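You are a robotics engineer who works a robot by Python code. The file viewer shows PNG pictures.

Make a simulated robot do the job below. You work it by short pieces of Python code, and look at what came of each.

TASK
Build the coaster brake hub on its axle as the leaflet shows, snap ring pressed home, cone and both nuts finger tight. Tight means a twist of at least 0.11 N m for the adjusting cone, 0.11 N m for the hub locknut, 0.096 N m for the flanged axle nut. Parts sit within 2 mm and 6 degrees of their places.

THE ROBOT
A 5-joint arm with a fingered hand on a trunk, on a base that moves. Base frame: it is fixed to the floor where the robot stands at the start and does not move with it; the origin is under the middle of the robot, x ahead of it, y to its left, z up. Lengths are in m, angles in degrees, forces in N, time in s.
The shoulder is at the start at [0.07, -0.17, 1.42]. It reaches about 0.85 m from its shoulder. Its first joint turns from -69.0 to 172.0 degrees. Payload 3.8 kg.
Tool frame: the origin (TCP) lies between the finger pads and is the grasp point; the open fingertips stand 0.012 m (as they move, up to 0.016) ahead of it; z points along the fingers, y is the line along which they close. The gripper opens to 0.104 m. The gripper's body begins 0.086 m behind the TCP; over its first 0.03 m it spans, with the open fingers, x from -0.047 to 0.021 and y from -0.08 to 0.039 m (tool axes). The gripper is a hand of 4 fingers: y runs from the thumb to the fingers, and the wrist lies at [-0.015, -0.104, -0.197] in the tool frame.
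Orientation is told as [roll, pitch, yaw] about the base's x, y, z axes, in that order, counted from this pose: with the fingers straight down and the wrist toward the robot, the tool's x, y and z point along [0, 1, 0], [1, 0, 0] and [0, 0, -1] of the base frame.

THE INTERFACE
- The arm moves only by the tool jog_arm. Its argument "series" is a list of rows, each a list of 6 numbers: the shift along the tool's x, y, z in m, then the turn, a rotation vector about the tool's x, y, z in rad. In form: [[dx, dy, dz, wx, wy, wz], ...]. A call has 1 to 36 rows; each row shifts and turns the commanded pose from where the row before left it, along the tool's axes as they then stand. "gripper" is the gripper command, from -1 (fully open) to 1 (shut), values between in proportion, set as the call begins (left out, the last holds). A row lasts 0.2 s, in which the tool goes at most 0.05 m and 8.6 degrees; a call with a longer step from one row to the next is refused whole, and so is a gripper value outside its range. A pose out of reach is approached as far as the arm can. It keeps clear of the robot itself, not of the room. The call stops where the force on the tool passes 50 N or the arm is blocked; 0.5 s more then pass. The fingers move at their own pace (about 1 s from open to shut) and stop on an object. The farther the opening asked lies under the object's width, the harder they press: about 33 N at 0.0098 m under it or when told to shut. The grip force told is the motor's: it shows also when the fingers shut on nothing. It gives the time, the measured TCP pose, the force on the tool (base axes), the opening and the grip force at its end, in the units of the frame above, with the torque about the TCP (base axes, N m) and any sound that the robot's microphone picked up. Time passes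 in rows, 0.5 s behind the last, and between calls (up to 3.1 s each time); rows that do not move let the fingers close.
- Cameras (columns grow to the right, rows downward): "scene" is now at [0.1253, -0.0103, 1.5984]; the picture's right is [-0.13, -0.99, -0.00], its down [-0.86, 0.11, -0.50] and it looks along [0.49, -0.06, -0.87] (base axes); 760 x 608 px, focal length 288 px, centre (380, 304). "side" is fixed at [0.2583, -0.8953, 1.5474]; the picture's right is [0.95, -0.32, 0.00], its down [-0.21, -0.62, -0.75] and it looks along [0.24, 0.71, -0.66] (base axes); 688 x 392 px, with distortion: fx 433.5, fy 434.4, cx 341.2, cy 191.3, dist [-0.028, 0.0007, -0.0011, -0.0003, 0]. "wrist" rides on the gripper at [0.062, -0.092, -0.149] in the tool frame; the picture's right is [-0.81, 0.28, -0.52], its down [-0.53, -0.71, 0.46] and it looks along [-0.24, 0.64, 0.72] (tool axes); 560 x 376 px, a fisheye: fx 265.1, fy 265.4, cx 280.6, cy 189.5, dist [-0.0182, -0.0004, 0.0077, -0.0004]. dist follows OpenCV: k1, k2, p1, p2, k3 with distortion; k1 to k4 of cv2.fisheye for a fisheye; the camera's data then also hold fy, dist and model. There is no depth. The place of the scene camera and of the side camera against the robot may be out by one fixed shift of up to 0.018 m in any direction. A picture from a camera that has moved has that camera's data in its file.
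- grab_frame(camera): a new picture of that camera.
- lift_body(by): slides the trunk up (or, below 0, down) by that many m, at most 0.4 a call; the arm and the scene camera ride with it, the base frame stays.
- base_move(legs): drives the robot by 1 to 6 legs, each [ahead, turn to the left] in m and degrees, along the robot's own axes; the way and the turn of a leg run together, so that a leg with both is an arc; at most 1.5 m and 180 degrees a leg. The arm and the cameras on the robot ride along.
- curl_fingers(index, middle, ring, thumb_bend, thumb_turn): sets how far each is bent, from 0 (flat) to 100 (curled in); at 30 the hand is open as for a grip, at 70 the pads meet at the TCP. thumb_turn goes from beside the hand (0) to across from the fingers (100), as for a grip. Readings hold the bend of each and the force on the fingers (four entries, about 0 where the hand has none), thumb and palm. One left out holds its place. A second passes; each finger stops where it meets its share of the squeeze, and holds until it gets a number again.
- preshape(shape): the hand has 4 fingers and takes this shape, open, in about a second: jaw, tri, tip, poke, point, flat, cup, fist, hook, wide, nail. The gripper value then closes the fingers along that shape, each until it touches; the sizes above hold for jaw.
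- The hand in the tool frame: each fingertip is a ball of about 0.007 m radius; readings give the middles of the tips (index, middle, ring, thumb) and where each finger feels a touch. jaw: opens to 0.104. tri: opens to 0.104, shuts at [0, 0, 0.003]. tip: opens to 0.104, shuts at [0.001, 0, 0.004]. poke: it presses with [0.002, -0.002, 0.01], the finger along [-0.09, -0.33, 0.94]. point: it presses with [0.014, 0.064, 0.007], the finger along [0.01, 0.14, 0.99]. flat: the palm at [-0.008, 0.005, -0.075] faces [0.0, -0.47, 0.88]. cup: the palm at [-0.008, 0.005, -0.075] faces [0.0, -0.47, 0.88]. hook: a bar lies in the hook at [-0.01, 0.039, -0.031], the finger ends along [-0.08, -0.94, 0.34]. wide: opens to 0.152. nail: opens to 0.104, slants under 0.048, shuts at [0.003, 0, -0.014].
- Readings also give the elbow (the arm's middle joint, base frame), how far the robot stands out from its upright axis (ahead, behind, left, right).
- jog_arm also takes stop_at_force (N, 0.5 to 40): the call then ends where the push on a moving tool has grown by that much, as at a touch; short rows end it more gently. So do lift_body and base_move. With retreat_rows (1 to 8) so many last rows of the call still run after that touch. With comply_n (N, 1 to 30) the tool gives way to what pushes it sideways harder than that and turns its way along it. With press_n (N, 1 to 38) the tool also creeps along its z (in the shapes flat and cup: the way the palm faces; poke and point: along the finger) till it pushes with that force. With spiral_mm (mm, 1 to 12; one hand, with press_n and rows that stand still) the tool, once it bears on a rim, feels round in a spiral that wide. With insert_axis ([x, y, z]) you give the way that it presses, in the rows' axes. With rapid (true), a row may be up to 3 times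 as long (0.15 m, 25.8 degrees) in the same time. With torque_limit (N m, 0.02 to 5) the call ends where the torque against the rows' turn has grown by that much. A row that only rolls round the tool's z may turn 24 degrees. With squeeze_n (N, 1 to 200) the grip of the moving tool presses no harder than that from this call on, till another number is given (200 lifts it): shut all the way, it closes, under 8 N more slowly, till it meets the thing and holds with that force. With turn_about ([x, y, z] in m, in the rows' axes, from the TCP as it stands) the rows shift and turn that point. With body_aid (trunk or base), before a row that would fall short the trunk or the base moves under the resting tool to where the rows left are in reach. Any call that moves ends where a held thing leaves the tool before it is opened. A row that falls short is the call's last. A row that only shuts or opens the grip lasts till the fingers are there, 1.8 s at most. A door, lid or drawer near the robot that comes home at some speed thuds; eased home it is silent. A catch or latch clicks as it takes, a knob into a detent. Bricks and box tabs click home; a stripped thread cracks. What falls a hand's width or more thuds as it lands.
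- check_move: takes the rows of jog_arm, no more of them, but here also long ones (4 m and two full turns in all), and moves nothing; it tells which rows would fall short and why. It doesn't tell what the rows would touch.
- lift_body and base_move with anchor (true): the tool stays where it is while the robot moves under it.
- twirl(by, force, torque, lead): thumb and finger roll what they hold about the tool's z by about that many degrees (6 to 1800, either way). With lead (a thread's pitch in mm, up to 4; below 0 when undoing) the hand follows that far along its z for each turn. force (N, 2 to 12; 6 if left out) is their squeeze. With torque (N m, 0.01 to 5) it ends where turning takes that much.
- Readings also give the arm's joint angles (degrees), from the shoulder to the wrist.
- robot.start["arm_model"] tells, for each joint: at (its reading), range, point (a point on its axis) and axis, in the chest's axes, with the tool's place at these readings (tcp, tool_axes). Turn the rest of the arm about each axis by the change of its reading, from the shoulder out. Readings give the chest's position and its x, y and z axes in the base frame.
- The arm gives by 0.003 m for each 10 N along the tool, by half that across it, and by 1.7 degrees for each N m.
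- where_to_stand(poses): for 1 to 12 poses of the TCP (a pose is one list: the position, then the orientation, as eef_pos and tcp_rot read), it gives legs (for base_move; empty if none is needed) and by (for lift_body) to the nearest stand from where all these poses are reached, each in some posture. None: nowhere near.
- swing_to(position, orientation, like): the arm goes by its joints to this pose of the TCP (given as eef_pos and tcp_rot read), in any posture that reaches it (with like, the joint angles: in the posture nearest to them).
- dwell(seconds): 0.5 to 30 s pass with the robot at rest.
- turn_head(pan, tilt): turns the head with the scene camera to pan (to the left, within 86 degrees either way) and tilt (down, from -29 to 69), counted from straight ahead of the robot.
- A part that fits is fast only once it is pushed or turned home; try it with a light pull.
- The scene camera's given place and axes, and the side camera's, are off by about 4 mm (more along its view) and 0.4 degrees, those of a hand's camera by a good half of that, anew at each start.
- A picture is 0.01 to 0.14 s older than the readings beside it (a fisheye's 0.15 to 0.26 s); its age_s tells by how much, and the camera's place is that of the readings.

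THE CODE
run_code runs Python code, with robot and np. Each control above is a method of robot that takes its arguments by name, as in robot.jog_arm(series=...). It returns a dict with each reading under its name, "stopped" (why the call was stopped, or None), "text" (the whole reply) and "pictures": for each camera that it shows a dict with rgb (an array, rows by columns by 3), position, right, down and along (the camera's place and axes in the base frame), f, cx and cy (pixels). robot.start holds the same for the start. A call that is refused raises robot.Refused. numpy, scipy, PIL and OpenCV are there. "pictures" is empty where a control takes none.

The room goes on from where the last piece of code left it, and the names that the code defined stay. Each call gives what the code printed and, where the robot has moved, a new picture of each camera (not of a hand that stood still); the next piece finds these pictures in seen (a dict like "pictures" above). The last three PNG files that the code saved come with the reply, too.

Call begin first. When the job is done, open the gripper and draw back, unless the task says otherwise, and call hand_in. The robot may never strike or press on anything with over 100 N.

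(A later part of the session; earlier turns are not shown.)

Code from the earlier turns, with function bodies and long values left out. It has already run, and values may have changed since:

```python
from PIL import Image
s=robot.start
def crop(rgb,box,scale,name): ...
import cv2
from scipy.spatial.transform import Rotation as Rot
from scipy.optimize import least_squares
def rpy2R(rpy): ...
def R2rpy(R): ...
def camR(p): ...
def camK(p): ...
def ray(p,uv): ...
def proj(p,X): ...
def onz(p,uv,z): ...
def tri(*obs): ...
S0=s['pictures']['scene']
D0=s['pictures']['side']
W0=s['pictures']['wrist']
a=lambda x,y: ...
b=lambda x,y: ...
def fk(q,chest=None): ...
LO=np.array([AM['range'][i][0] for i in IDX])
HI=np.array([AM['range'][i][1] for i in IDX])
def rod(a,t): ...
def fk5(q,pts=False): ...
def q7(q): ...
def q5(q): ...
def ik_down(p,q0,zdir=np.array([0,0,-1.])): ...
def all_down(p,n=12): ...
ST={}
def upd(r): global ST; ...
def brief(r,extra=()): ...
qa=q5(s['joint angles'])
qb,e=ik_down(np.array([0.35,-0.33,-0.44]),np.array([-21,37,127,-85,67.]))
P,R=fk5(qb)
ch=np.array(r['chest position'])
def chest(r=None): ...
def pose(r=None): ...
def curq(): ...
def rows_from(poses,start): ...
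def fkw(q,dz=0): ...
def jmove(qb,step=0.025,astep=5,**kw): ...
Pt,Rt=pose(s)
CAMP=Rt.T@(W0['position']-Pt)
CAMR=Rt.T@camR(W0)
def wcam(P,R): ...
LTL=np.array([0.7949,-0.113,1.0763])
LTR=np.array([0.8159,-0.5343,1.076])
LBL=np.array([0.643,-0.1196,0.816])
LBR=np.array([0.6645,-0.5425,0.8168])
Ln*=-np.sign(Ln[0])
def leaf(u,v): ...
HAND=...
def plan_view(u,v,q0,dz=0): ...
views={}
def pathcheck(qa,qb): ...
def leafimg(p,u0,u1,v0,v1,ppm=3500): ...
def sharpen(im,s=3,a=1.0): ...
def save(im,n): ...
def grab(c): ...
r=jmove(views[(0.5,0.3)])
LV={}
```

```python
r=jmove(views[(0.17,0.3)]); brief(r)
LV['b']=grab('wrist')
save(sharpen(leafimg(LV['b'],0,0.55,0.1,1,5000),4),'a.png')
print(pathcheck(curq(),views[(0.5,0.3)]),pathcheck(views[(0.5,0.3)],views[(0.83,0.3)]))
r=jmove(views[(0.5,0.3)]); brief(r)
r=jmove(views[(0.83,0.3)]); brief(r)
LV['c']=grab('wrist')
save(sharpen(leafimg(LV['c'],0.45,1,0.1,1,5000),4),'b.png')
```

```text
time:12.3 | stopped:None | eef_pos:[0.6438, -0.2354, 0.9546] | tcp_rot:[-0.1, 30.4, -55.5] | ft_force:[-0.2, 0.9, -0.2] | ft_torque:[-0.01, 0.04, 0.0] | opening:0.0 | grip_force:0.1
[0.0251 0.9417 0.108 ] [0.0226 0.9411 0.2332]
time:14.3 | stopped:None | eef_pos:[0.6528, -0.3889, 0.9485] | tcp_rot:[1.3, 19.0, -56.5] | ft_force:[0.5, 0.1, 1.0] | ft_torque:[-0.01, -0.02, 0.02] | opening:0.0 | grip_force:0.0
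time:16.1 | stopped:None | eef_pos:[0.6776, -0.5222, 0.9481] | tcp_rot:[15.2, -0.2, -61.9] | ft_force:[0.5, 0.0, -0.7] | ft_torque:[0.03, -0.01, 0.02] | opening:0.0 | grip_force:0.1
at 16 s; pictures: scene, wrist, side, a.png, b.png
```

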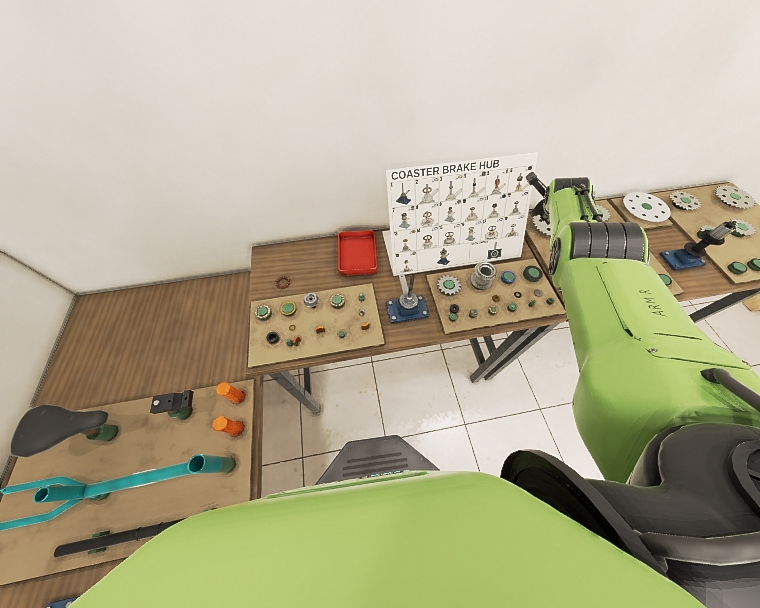

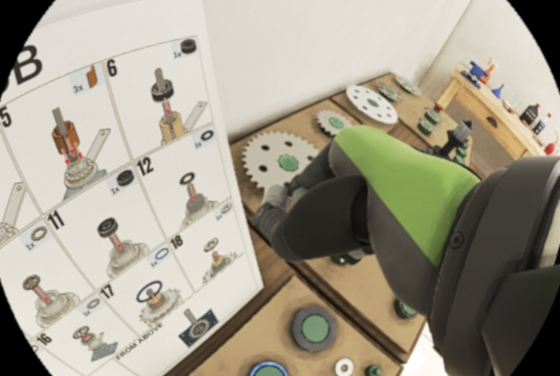

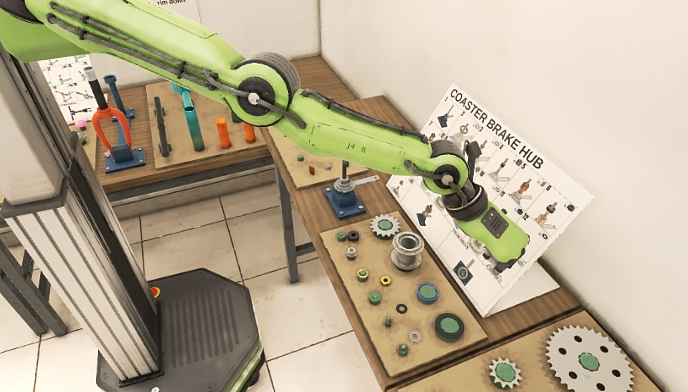

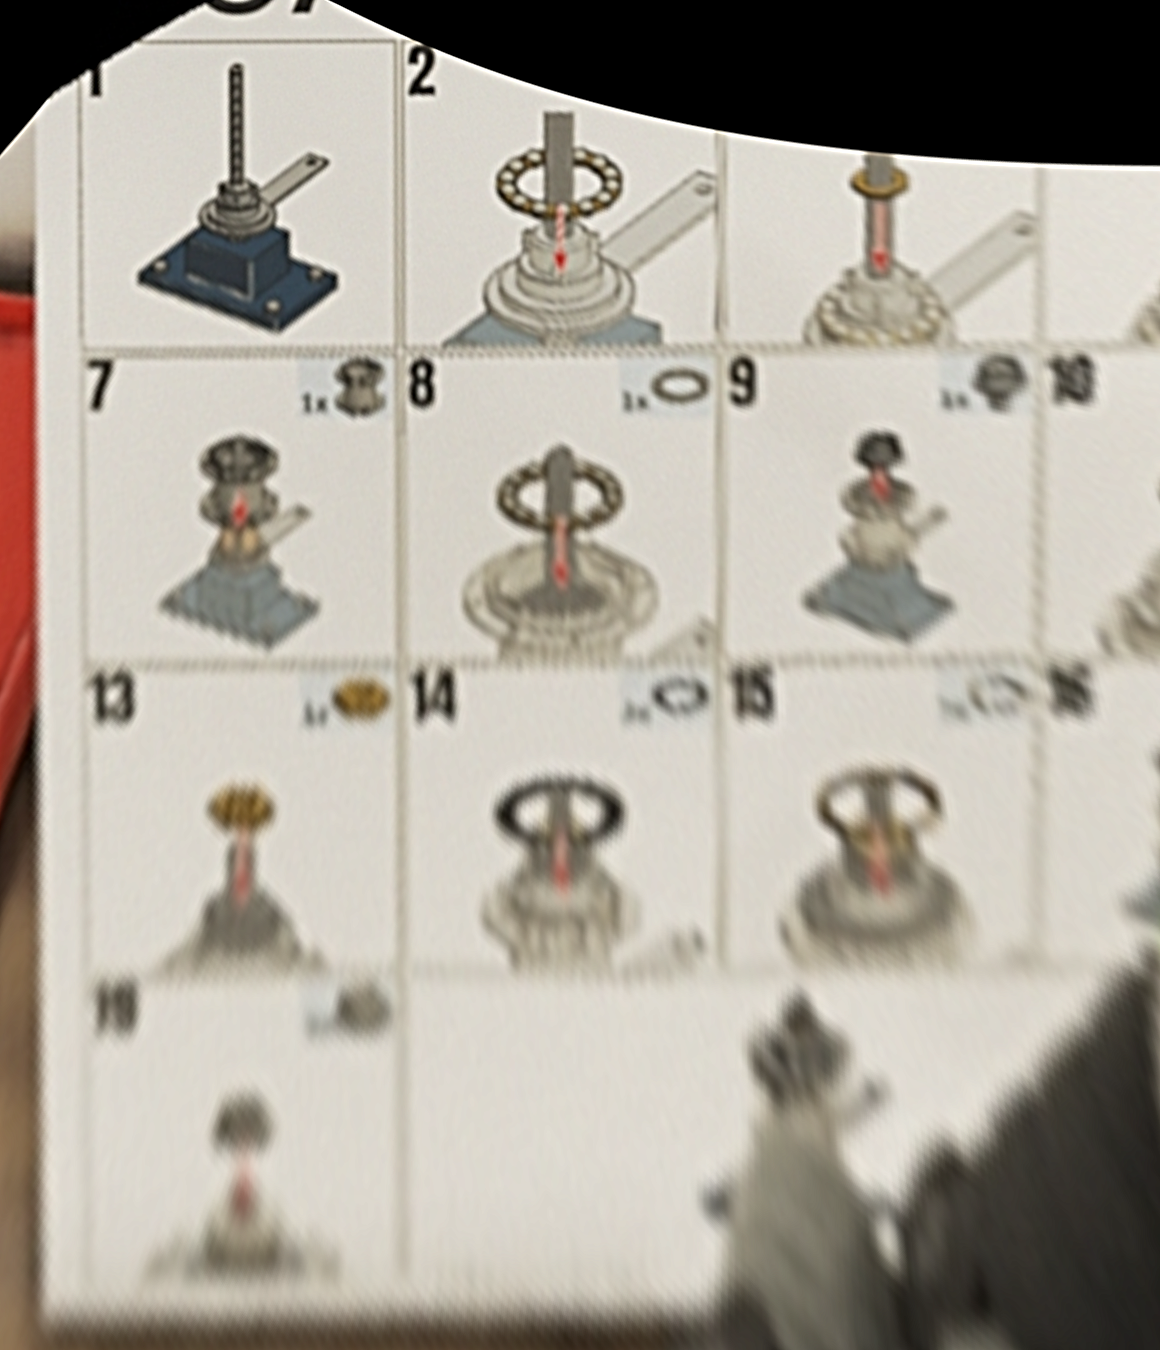

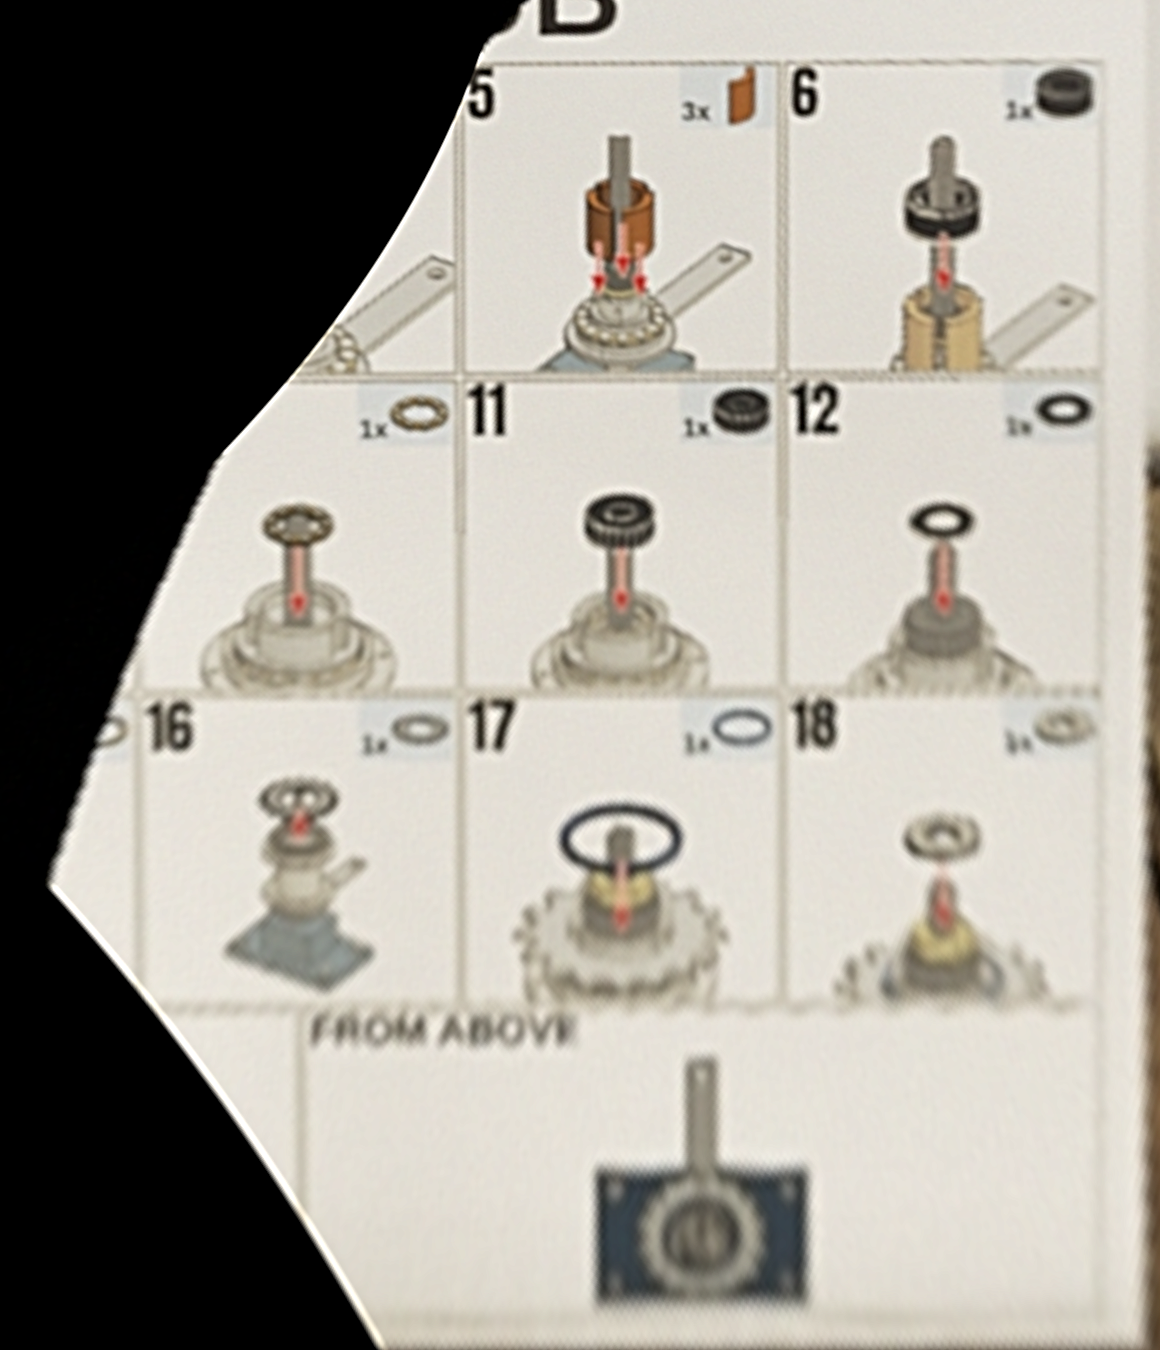

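```python
r=upd(robot.lift_body(by=0.04)); brief(r)
r=jmove(views[(0.5,0.3)]); brief(r)
LV['d']=grab('wrist')
r=jmove(views[(0.17,0.3)]); brief(r)
LV['e']=grab('wrist')
A=sharpen(leafimg(LV['e'],0.03,0.37,0.1,0.36,5000),4); B=sharpen(leafimg(LV['d'],0.35,0.69,0.1,0.36,5000),4)
save(np.hstack([A,B]),'a.png')
q=plan_view(0.25,0.85,views[(0.17,0.85)],0); views['low']=q
print(pathcheck(curq(),q))
```

```text
time:17.2 | stopped:None | eef_pos:[0.6779, -0.5244, 0.9874] | tcp_rot:[15.1, -0.2, -61.9] | ft_force:[-0.1, -0.9, 0.4] | ft_torque:[-0.01, 0.01, -0.03] | opening:0.0 | grip_force:0.0
time:18.9 | stopped:None | eef_pos:[0.6519, -0.3881, 0.9867] | tcp_rot:[1.0, 19.2, -56.2] | ft_force:[0.6, 0.2, -0.5] | ft_torque:[-0.03, -0.01, 0.01] | opening:0.0 | grip_force:0.0
time:21.0 | stopped:None | eef_pos:[0.6427, -0.2354, 0.9968] | tcp_rot:[0.0, 30.2, -55.7] | ft_force:[0.0, 0.1, 0.3] | ft_torque:[0.02, 0.02, -0.03] | opening:0.0 | grip_force:0.1
(0.25, 0.85) [ 23.  15.  69. -32.  -8.] [ 0.6775 -0.3339  0.9628] [-22. -21.   6.] px/cm [10.6496 12.4451] uv [ 85.5645 201.2657] clear 0.03 0.945
[0.0124 0.9441 0.0828]
at 21 s; pictures: scene, wrist, side, a.png
```

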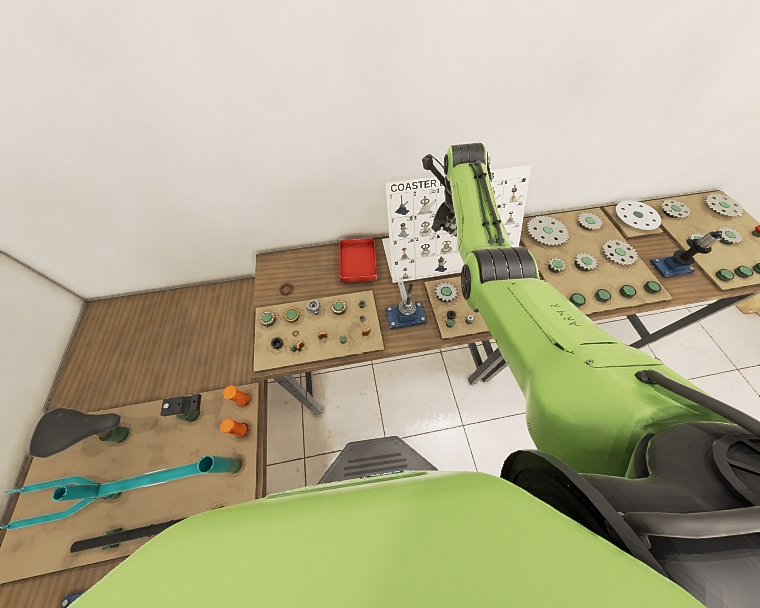

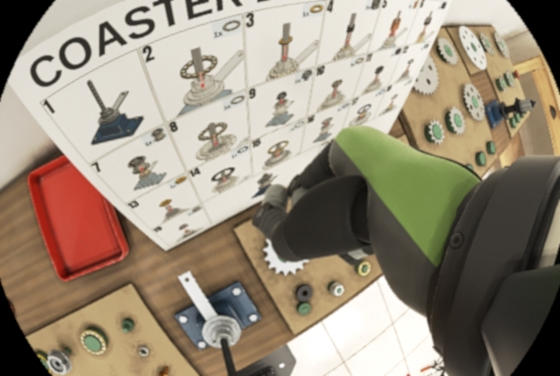

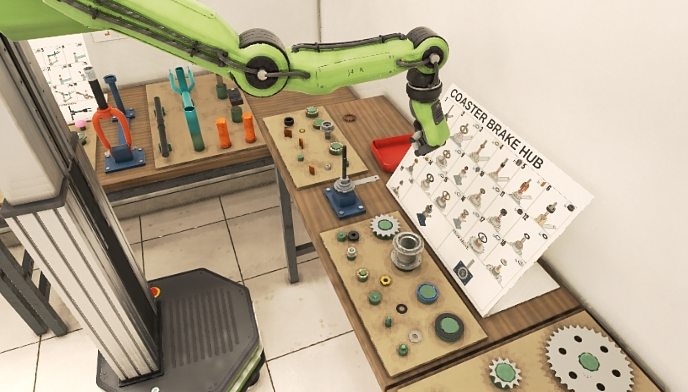

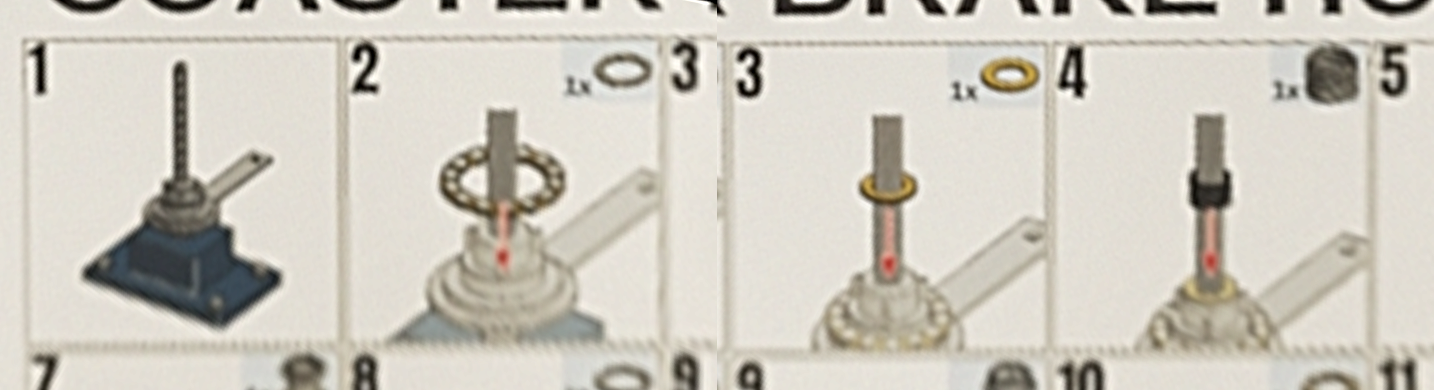

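```python
def qdown(p,q0=None,zdir=(0,0,-1.)):
    c,C=chest(); q,e=ik_down(C.T@(np.array(p,float)-c),curq() if q0 is None else q0,C.T@np.array(zdir,float))
    assert e<1e-3,('unreachable',p,e,q)
    return q
def drows(pts,step=0.03,zdir=(0,0,-1.),astep=6):
    """rows along straight pieces through pts with fingers down, natural yaw; relative to measured pose"""
    P0,Rm=pose(); q=qdown(P0,None,Rm[:,2]); start=fkw(q); poses=[]; a=P0; z0=Rm[:,2]; zdir=np.array(zdir,float)
    for b in pts:
        b=np.array(b,float); qb=qdown(b,q,zdir)
        A=np.degrees(Rot.from_matrix(fkw(q)[1].T@fkw(qb)[1]).magnitude())
        n=max(1,int(np.ceil(max(np.linalg.norm(b-a)/step,A/astep*1.2))))
        for t in np.linspace(0,1,n+1)[1:]:
            z=z0*(1-t)+zdir*t; q=qdown(a+(b-a)*t,q,z/np.linalg.norm(z)); poses.append(fkw(q))
        a=b; z0=zdir
    return rows_from(poses,start)
def dmove(*pts,step=0.03,tail=1,zdir=(0,0,-1.),**kw):
    rows=drows(pts,step,zdir)+[[0]*6]*tail
    for i in range(0,len(rows),36):
        r=upd(robot.jog_arm(series=rows[i:i+36],**kw))
        if r['stopped']: print('STOPPED',r['stopped']); break
    return r
SHOTS=[]
def shot(tag=''):
    p=dict(grab('wrist')); p['P'],p['R']=pose(); p['tag']=tag; p['st']={k:v for k,v in ST.items() if k not in('pictures','text')}; SHOTS.append(p); return p
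def ortho(p,x0,x1,y0,y1,z,ppm=4000):
    # x up, y left
    H=int((x1-x0)*ppm);W=int((y1-y0)*ppm)
    Y,X=np.meshgrid(y1-np.arange(W)/ppm,x1-np.arange(H)/ppm)
    uv=proj(p,np.c_[X.ravel(),Y.ravel(),np.full(X.size,z)]).reshape(H,W,2).astype(np.float32)
    return cv2.remap(np.asarray(p['rgb']).astype(np.uint8),uv[...,0],uv[...,1],cv2.INTER_CUBIC)
q=qdown([0.53,-0.33,1.0],np.array([10,20,90,-70,30.])); print(q,pathcheck(curq(),q))
assert pathcheck(curq(),q)[0]>0.02
r=jmove(q); brief(r); shot('R')
for p in [(0.55,-0.40,0.95),(0.56,-0.52,0.95),(0.50,-0.54,0.90),(0.48,-0.45,0.90),(0.48,-0.35,0.90),(0.46,-0.27,0.92)]:
    r=dmove(p); brief(r); shot('R')
save(np.vstack([np.hstack([SHOTS[i]['rgb'] for i in (1,2)]),np.hstack([SHOTS[i]['rgb'] for i in (3,4)]),np.hstack([SHOTS[i]['rgb'] for i in (5,6)])]),'a.png')
```

```text
[ 12.177   21.5627 102.7662 -84.6586  36.6156] [0.052  0.9731 0.1179]
time:23.4 | stopped:None | eef_pos:[0.5324, -0.3316, 0.9988] | tcp_rot:[0.2, 0.2, -35.8] | ft_force:[-0.2, 0.3, -0.3] | ft_torque:[0.02, -0.02, 0.05] | opening:0.0 | grip_force:0.0
time:24.5 | stopped:None | eef_pos:[0.5521, -0.3992, 0.9505] | tcp_rot:[0.1, -0.1, -43.4] | ft_force:[0.4, -0.9, 0.7] | ft_torque:[-0.03, 0.02, 0.05] | opening:0.0 | grip_force:0.0
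time:26.2 | stopped:None | eef_pos:[0.5587, -0.5199, 0.9496] | tcp_rot:[-0.1, 0.0, -61.4] | ft_force:[-1.0, -0.8, 0.1] | ft_torque:[0.02, 0.02, 0.03] | opening:0.0 | grip_force:0.1
time:27.2 | stopped:None | eef_pos:[0.5004, -0.5395, 0.9002] | tcp_rot:[0.0, 0.1, -68.6] | ft_force:[0.0, 1.0, -0.5] | ft_torque:[0.02, -0.01, -0.03] | opening:0.0 | grip_force:0.2
time:28.6 | stopped:None | eef_pos:[0.4801, -0.45, 0.9005] | tcp_rot:[0.1, -0.2, -54.7] | ft_force:[0.1, -0.3, -0.5] | ft_torque:[-0.01, 0.02, 0.0] | opening:0.0 | grip_force:0.0
time:30.1 | stopped:None | eef_pos:[0.4792, -0.3512, 0.9003] | tcp_rot:[-0.3, 0.2, -34.5] | ft_force:[-0.1, -0.2, 0.0] | ft_torque:[-0.01, -0.01, 0.02] | opening:0.0 | grip_force:0.0
time:31.8 | stopped:None | eef_pos:[0.4618, -0.2677, 0.9182] | tcp_rot:[0.3, 0.0, -20.8] | ft_force:[-1.1, 0.5, -0.2] | ft_torque:[0.0, 0.03, 0.02] | opening:0.0 | grip_force:0.1
at 32 s; pictures: scene, wrist, side, a.png
```

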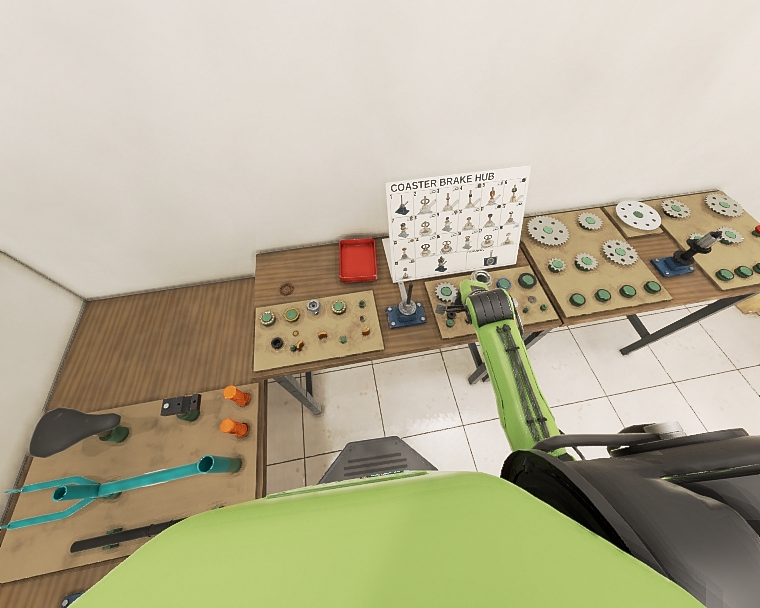

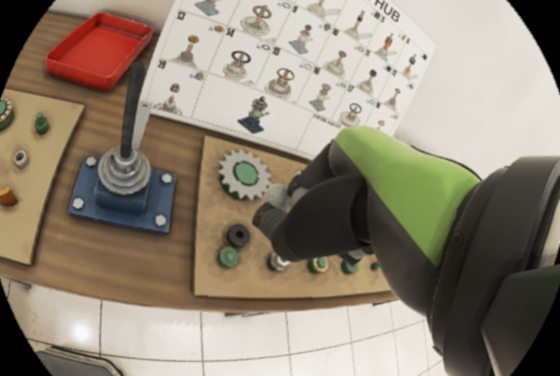

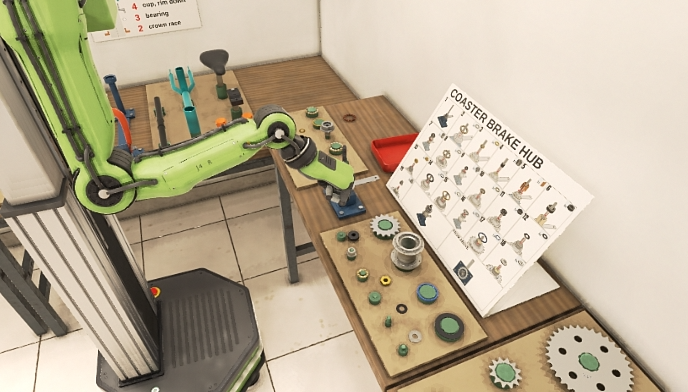

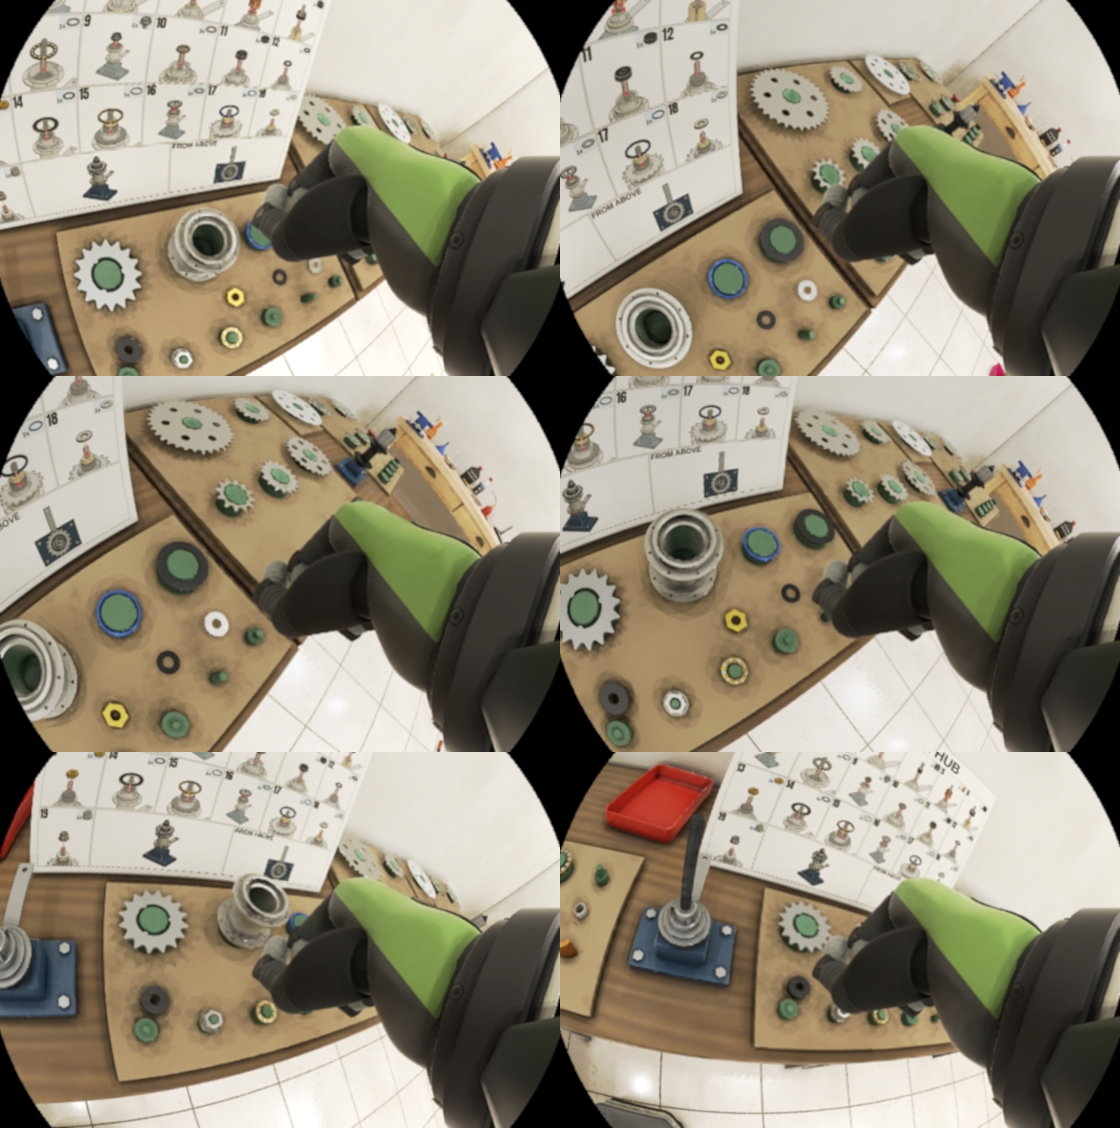

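```python
n0=len(SHOTS)
for p in [(0.55,-0.27,0.93),(0.46,-0.23,0.90),(0.41,-0.20,0.90),(0.41,-0.13,0.92),(0.43,-0.05,0.92)]:
    r=dmove(p); brief(r); shot('A')
r=dmove((0.43,-0.05,1.02),(0.53,-0.17,1.02)); brief(r); shot('A')
def zoom(p,X,half,scale):
    u,v=proj(p,X); M=np.array([[scale,0,(half-u)*scale],[0,scale,(half-v)*scale]])
    return cv2.warpAffine(np.asarray(p['rgb']).astype(np.uint8),M,(int(2*half*scale),)*2,flags=cv2.INTER_CUBIC)
def lookat(p,X,size=0.06,N=480,up=(0,0,1.)):
    """virtual pinhole view centred on X, size = full width in m at X"""
    X=np.array(X,float); d=X-p['position']; d/=np.linalg.norm(d); rr=np.cross(d,up); rr/=np.linalg.norm(rr); dn=np.cross(d,rr)
    g=(np.arange(N)-(N-1)/2)*size/N; U,V=np.meshgrid(g,g)
    uv=proj(p,X+U.reshape(-1,1)*rr+V.reshape(-1,1)*dn).reshape(N,N,2).astype(np.float32)
    return cv2.remap(np.asarray(p['rgb']).astype(np.uint8),uv[...,0],uv[...,1],cv2.INTER_CUBIC)
def grid(ims,nc):
    ims=list(ims)
    while len(ims)%nc: ims.append(np.zeros_like(ims[0]))
    return np.vstack([np.hstack(ims[i:i+nc]) for i in range(0,len(ims),nc)])
save(grid([sharpen(lookat(p,[0.521,-0.14,0.905],0.14),3) for p in SHOTS[n0:]],3),'a.png')
```

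```text
time:33.5 | stopped:None | eef_pos:[0.5485, -0.2718, 0.9301] | tcp_rot:[-0.1, -0.1, -19.7] | ft_force:[0.2, 0.5, 0.2] | ft_torque:[0.02, -0.02, 0.01] | opening:0.0 | grip_force:0.1
time:35.0 | stopped:None | eef_pos:[0.461, -0.2298, 0.9015] | tcp_rot:[0.0, -0.1, -12.8] | ft_force:[-0.7, 0.2, 0.2] | ft_torque:[0.01, -0.08, 0.0] | opening:0.0 | grip_force:0.1
time:36.1 | stopped:None | eef_pos:[0.4099, -0.2004, 0.899] | tcp_rot:[0.0, 0.2, -7.6] | ft_force:[0.4, 0.7, -0.5] | ft_torque:[0.02, 0.0, 0.03] | opening:0.0 | grip_force:0.2
time:37.1 | stopped:None | eef_pos:[0.409, -0.1299, 0.9218] | tcp_rot:[-0.2, -0.1, 5.0] | ft_force:[0.3, -0.3, -0.2] | ft_torque:[-0.01, 0.0, -0.01] | opening:0.0 | grip_force:0.1
time:38.7 | stopped:None | eef_pos:[0.4169, -0.0902, 0.9204] | tcp_rot:[0.2, -0.1, 11.6] | ft_force:[-0.4, -0.1, 0.0] | ft_torque:[0.01, -0.02, -0.02] | opening:0.0 | grip_force:0.0
time:39.4 | stopped:None | eef_pos:[0.4186, -0.0895, 0.9224] | tcp_rot:[0.2, -0.2, 11.7] | ft_force:[-0.5, -0.1, 0.1] | ft_torque:[-0.02, 0.01, 0.0] | opening:0.0 | grip_force:0.0
at 39 s; pictures: scene, wrist, side, a.png
```

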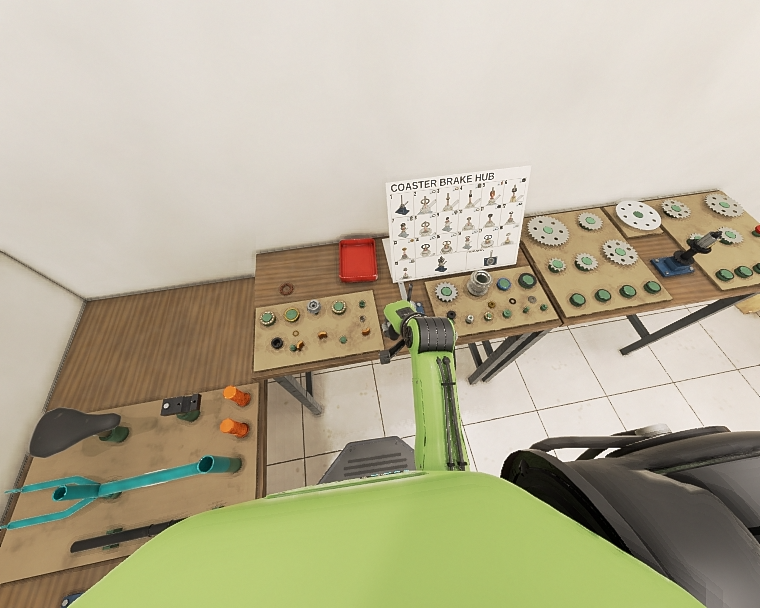

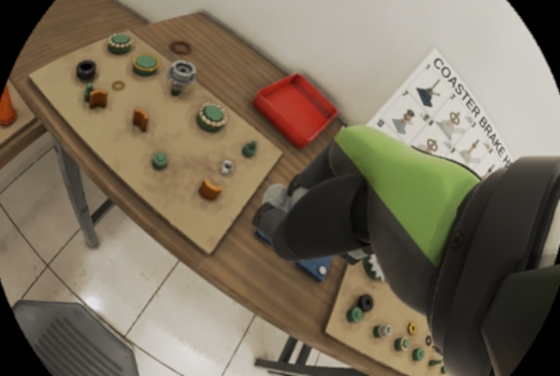

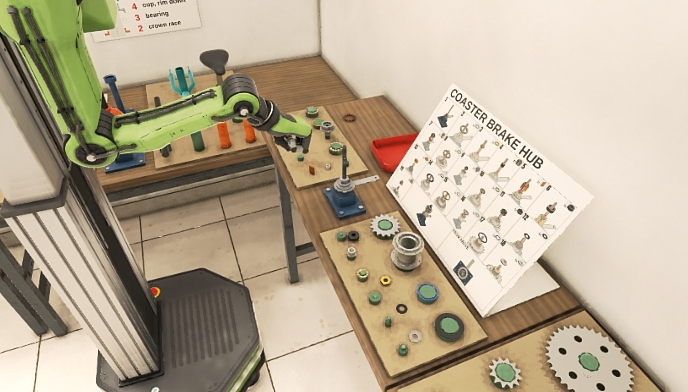

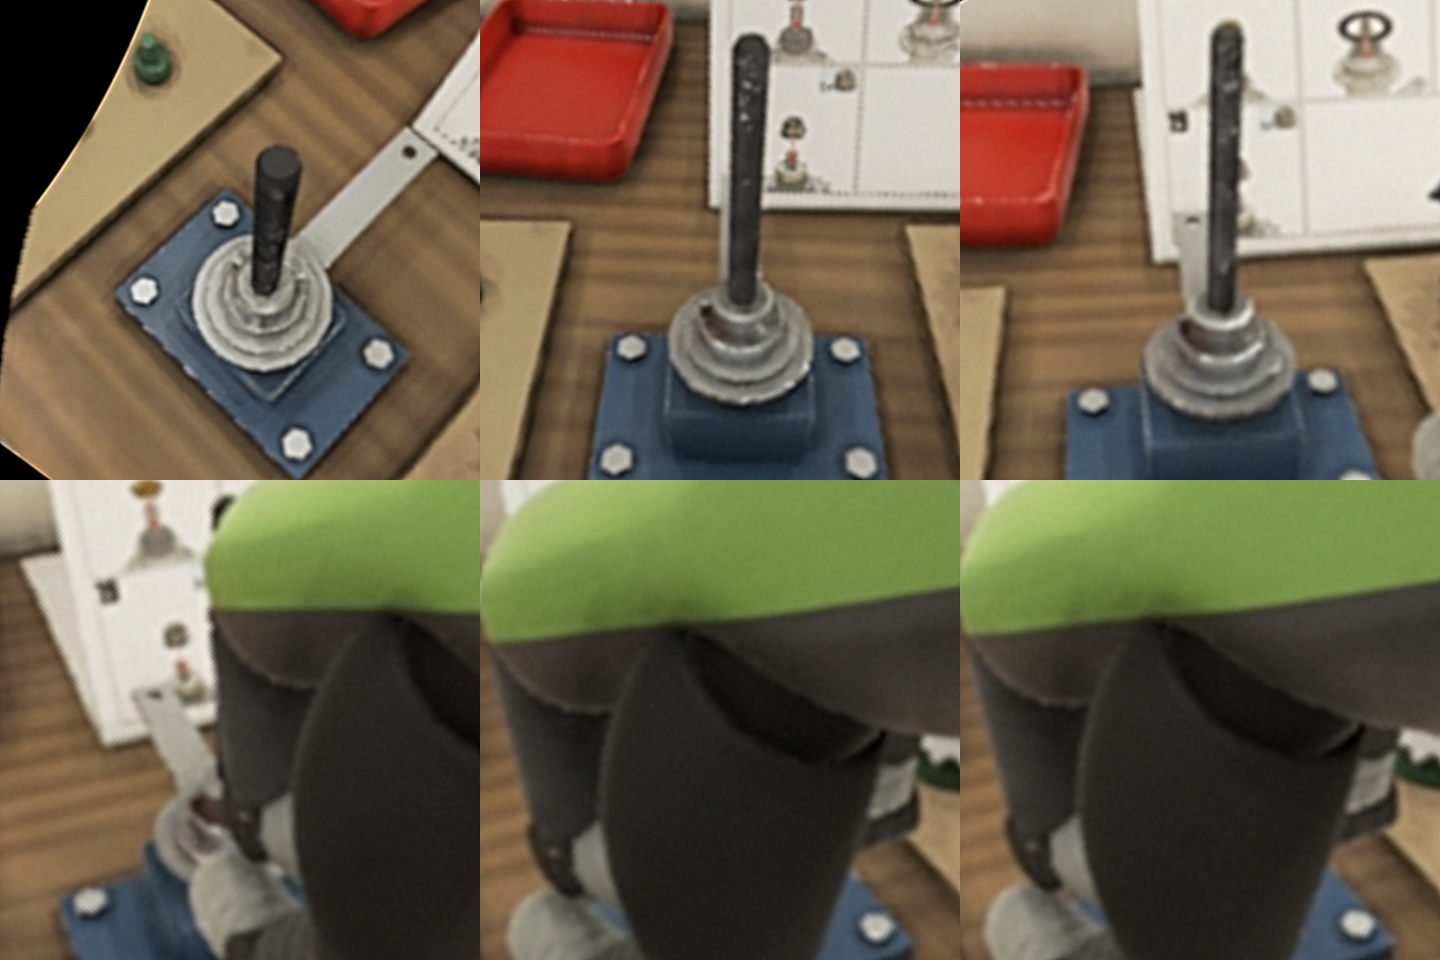

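```python
print(ST['text']); print(ST.keys())
print(robot.check_move(series=drows([(0.43,-0.05,0.92)]))['text'])
print(robot.check_move(series=drows([(0.42,-0.13,0.92),(0.42,-0.15,1.02),(0.52,-0.14,1.02)]))['text'])
```

```text
time: 39.4
eef_pos: [0.4186, -0.0895, 0.9224]
tcp_rot: [0.2, -0.2, 11.7]
ft_force: [-0.5, -0.1, 0.1]
ft_torque: [-0.02, 0.01, 0.0]
opening: 0.0
grip_force: 0.0
shape: fist
bend: [100.0, 100.0, 100.0, 87.0, 85.0]
finger forces: [0.0, 0.0, 0.0, 0.1, 0.0, 0.1]
fingertips: [[0.006, -0.0058, -0.0581], [-0.0102, -0.0073, -0.0586], [-0.0254, -0.0101, -0.0623], [0.0196, 0.0183, -0.0201]]
joint angles: [-10.6, -10.4, 0.0, 115.8, 0.0, -69.1, -16.8]
elbow: [0.0378, -0.1096, 1.0765]
out of reach, approached as far as the arm can: row 1 (row 1: the arm would meet the robot's body; short by 0.024 m and 3.0 degrees)
joints allow a turn about the tool's z of: [0.0, 0.0]
trunk travel left (down, up): [-0.862, 0.078]
robot x, y, heading: [0.0001, 0.0005, -0.1]
stands out: [0.464, 0.272, 0.309, 0.309]
chest position: [-0.0005, 0.0002, 1.4086]
chest axes: [[1.0, 0.0, 0.0], [0.0, 1.0, 0.0], [0.0, 0.0, 1.0]]
head pan, tilt: [-7.4, 60.2]
dict_keys(['stopped', 'text', 'time', 'eef_pos', 'tcp_rot', 'ft_force', 'ft_torque', 'opening', 'grip_force', 'shape', 'bend', 'finger forces', 'fingertips', 'joint angles', 'elbow', 'out of reach, approached as far as the arm can', "joints allow a turn about the tool's z of", 'trunk travel left (down, up)', 'robot x, y, heading', 'stands out', 'chest position', 'chest axes', 'head pan, tilt', 'pictures'])
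would fall short: row 1, 2 (row 1: the arm would meet the robot's body; short by 0.02 m and 4.0 degrees; no clear posture reaches the last pose from here; it does with the base -0.2 m ahead and 0.0 to the left and the trunk moved by -0.15; with body_aid the robot looks for a place from which the rows are in reach)
fingertips at the last pose, as now bent (base frame): [[0.422, -0.048, 0.979], [0.426, -0.063, 0.979], [0.428, -0.078, 0.984], [0.439, -0.027, 0.941]]
every row is in reach
fingertips at the last pose, as now bent (base frame): [[0.514, -0.135, 1.079], [0.513, -0.151, 1.079], [0.511, -0.166, 1.084], [0.536, -0.12, 1.041]]
at 39 s; pictures: scene, wrist, side
```

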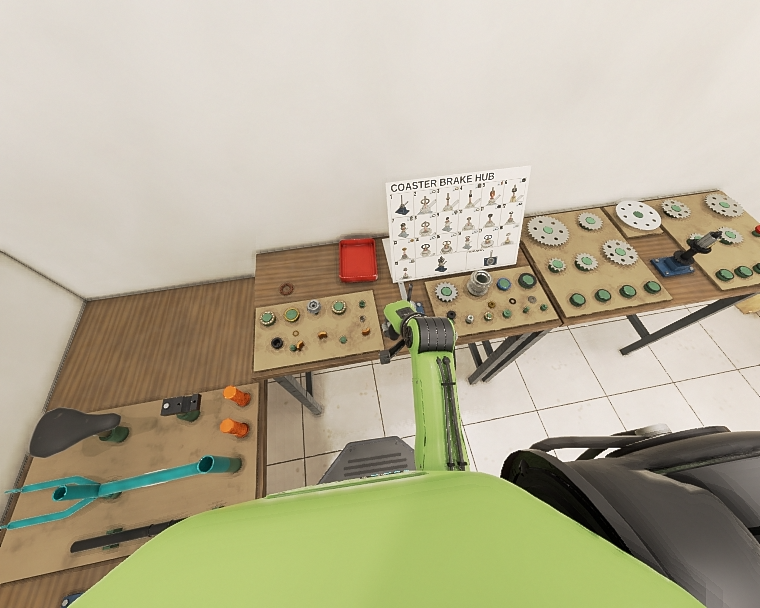

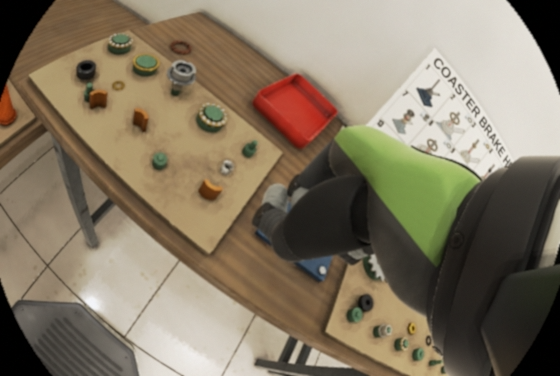

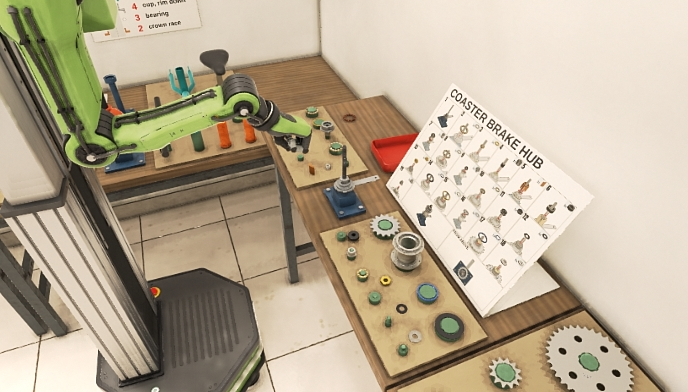

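```python
SHORT='out of reach, approached as far as the arm can'
class Halt(Exception): pass
def dmove(*pts,step=0.03,tail=1,zdir=(0,0,-1.),soft=False,**kw):
    rows=drows(pts,step,zdir)+[[0]*6]*tail
    for i in range(0,len(rows),36):
        r=upd(robot.jog_arm(series=rows[i:i+36],**kw))
        if r['stopped'] or SHORT in r:
            print('STOPPED',r['stopped'],r.get(SHORT))
            if not soft: brief(r); raise Halt()
            break
    return r
r=dmove((0.42,-0.15,0.92),(0.42,-0.19,1.03)); brief(r); shot('A')
r=dmove((0.53,-0.19,1.02)); brief(r); shot('A')
robot.turn_head(pan=75,tilt=69); pa=grab('scene')
robot.turn_head(pan=-75,tilt=69); pb=grab('scene')
r=upd(robot.turn_head(pan=0,tilt=60))
save(np.hstack([pa['rgb'],pb['rgb']]),'a.png')
print(onz(S0,[(262,385),(265,495)],0.81)); print(onz(S0,[(320,412),(310,392),(470,381),(362,440),(400,437),(322,480),(437,470)],0.0)); print(onz(S0,[(362,440),(400,437),(322,480),(437,470)],0.25))
```

```text
time:41.3 | stopped:None | eef_pos:[0.4203, -0.1895, 1.031] | tcp_rot:[0.0, -0.1, -8.5] | ft_force:[0.8, 0.3, 0.2] | ft_torque:[0.0, 0.02, 0.02] | opening:0.0 | grip_force:0.2
time:43.4 | stopped:None | eef_pos:[0.5287, -0.1927, 1.0188] | tcp_rot:[-0.2, 0.1, -7.5] | ft_force:[0.0, 0.6, -0.2] | ft_torque:[0.01, -0.04, 0.01] | opening:0.0 | grip_force:0.0
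[[0.3626 0.2826 0.81  ]
 [0.1074 0.2577 0.81  ]]
[[ 0.4231  0.2702  0.    ]
 [ 0.534   0.3215  0.    ]
 [ 0.4793 -0.5601  0.    ]
 [ 0.2612  0.0639  0.    ]
 [ 0.25   -0.1283  0.    ]
 [ 0.1145  0.2689  0.    ]
 [ 0.0841 -0.2812  0.    ]]
[[ 0.2399  0.0523  0.25  ]
 [ 0.2305 -0.1098  0.25  ]
 [ 0.1162  0.2253  0.25  ]
 [ 0.0905 -0.2388  0.25  ]]
at 50 s; pictures: scene, wrist, side, a.png
```

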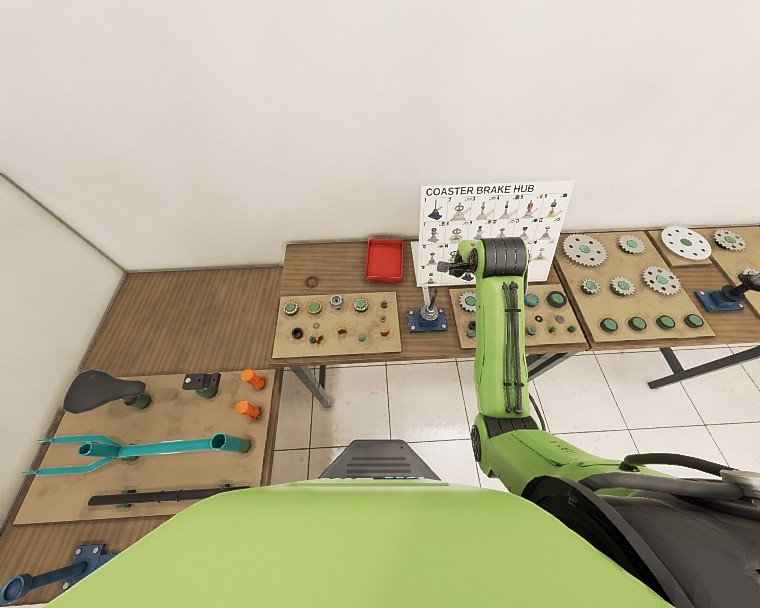

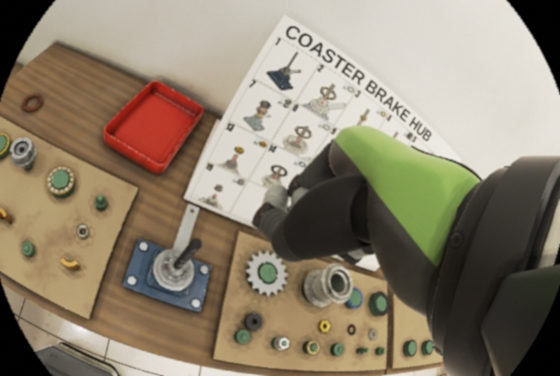

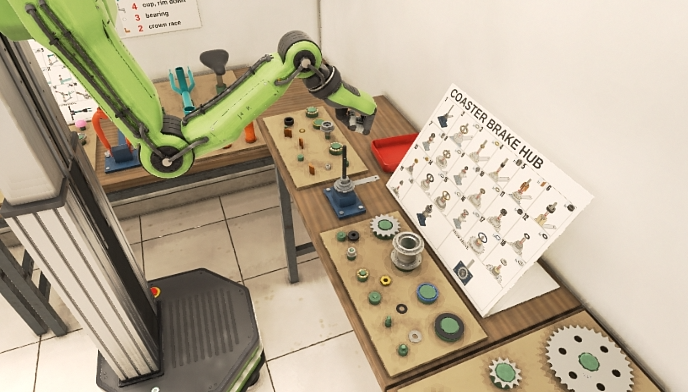

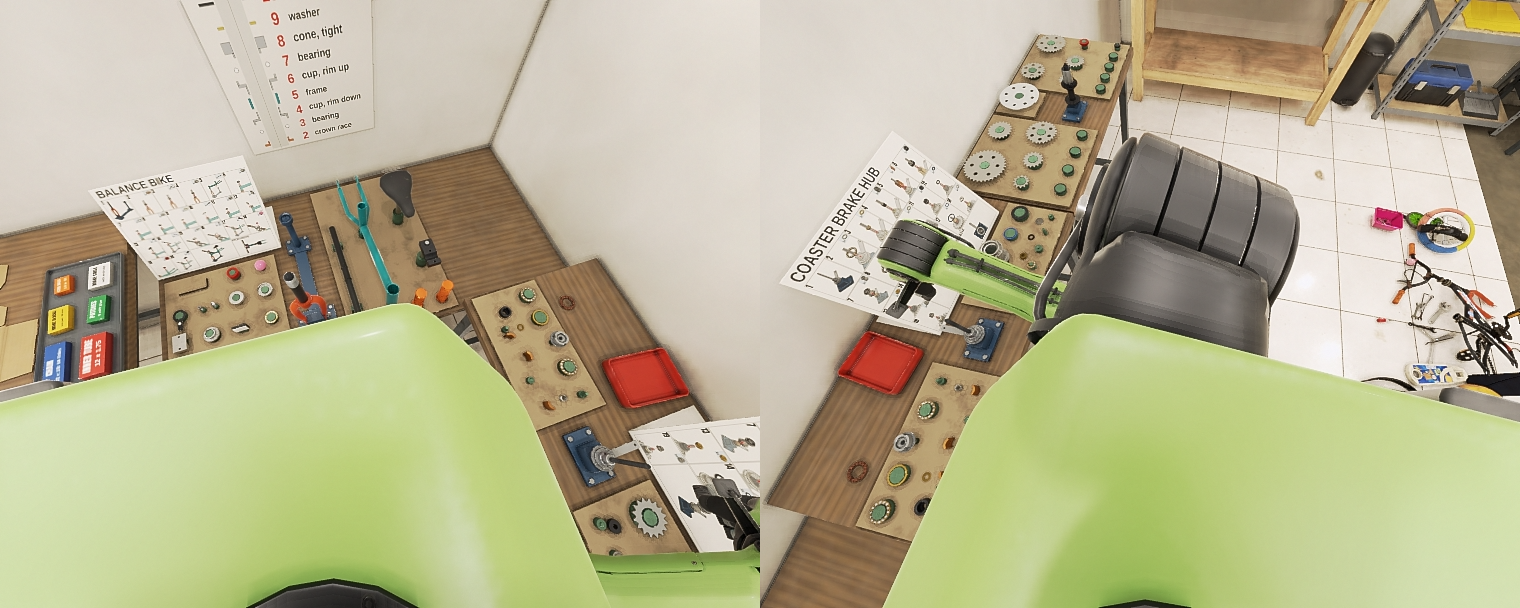

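```python
print(onz(D0,[(62,333),(35,333),(293,281)],0.0))
r=dmove((0.50,-0.19,1.04))
r=upd(robot.base_move(legs=[[0,20]])); print(r['text']); n0=len(SHOTS); shot('L')
for p in [(0.54,0.0,0.93),(0.50,-0.02,0.88),(0.47,0.0,0.88)]:
    r=dmove(p); brief(r); shot('L')
save(grid([p['rgb'] for p in SHOTS[n0:]],2),'a.png')
```

```text
[[-0.5014  0.3303  0.    ]
 [-0.606   0.3642  0.    ]
 [ 0.438   0.2862  0.    ]]
time: 52.5
eef_pos: [0.5361, -0.0077, 1.0408]
tcp_rot: [-0.2, 0.1, 12.4]
ft_force: [-0.2, -0.7, 0.4]
ft_torque: [0.03, -0.03, 0.01]
opening: 0.0
grip_force: 0.0
shape: fist
bend: [100.0, 100.0, 100.0, 87.0, 85.0]
finger forces: [0.0, 0.0, 0.0, 0.1, 0.1, 0.1]
fingertips: [[0.006, -0.0058, -0.0581], [-0.0102, -0.0073, -0.0586], [-0.0254, -0.0101, -0.0623], [0.0196, 0.0183, -0.0201]]
joint angles: [10.1, 5.3, 0.0, 119.4, 0.0, -92.9, 8.2]
elbow: [0.2187, -0.1367, 1.0816]
trunk travel left (down, up): [-0.861, 0.079]
robot x, y, heading: [-0.0031, -0.0024, 19.8]
stands out: [0.544, 0.272, 0.309, 0.309]
chest position: [-0.0001, -0.0014, 1.4088]
chest axes: [[0.9401, 0.3408, 0.0002], [-0.3408, 0.9401, 0.0006], [0.0, -0.0006, 1.0]]
head pan, tilt: [0.0, 60.0]
time:54.6 | stopped:None | eef_pos:[0.5391, 0.0004, 0.9302] | tcp_rot:[0.1, 0.1, 14.7] | ft_force:[0.2, 0.8, -0.9] | ft_torque:[0.01, 0.0, -0.02] | opening:0.0 | grip_force:0.0
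time:55.9 | stopped:None | eef_pos:[0.5018, -0.0194, 0.8796] | tcp_rot:[-0.1, 0.1, 14.6] | ft_force:[-0.1, 0.3, 0.8] | ft_torque:[0.02, 0.03, -0.03] | opening:0.0 | grip_force:0.1
time:57.0 | stopped:None | eef_pos:[0.4688, 0.0016, 0.8813] | tcp_rot:[0.2, -0.2, 19.2] | ft_force:[-0.3, 0.3, -0.6] | ft_torque:[-0.03, -0.02, 0.0] | opening:0.0 | grip_force:0.2
at 57 s; pictures: scene, wrist, side, a.png
```

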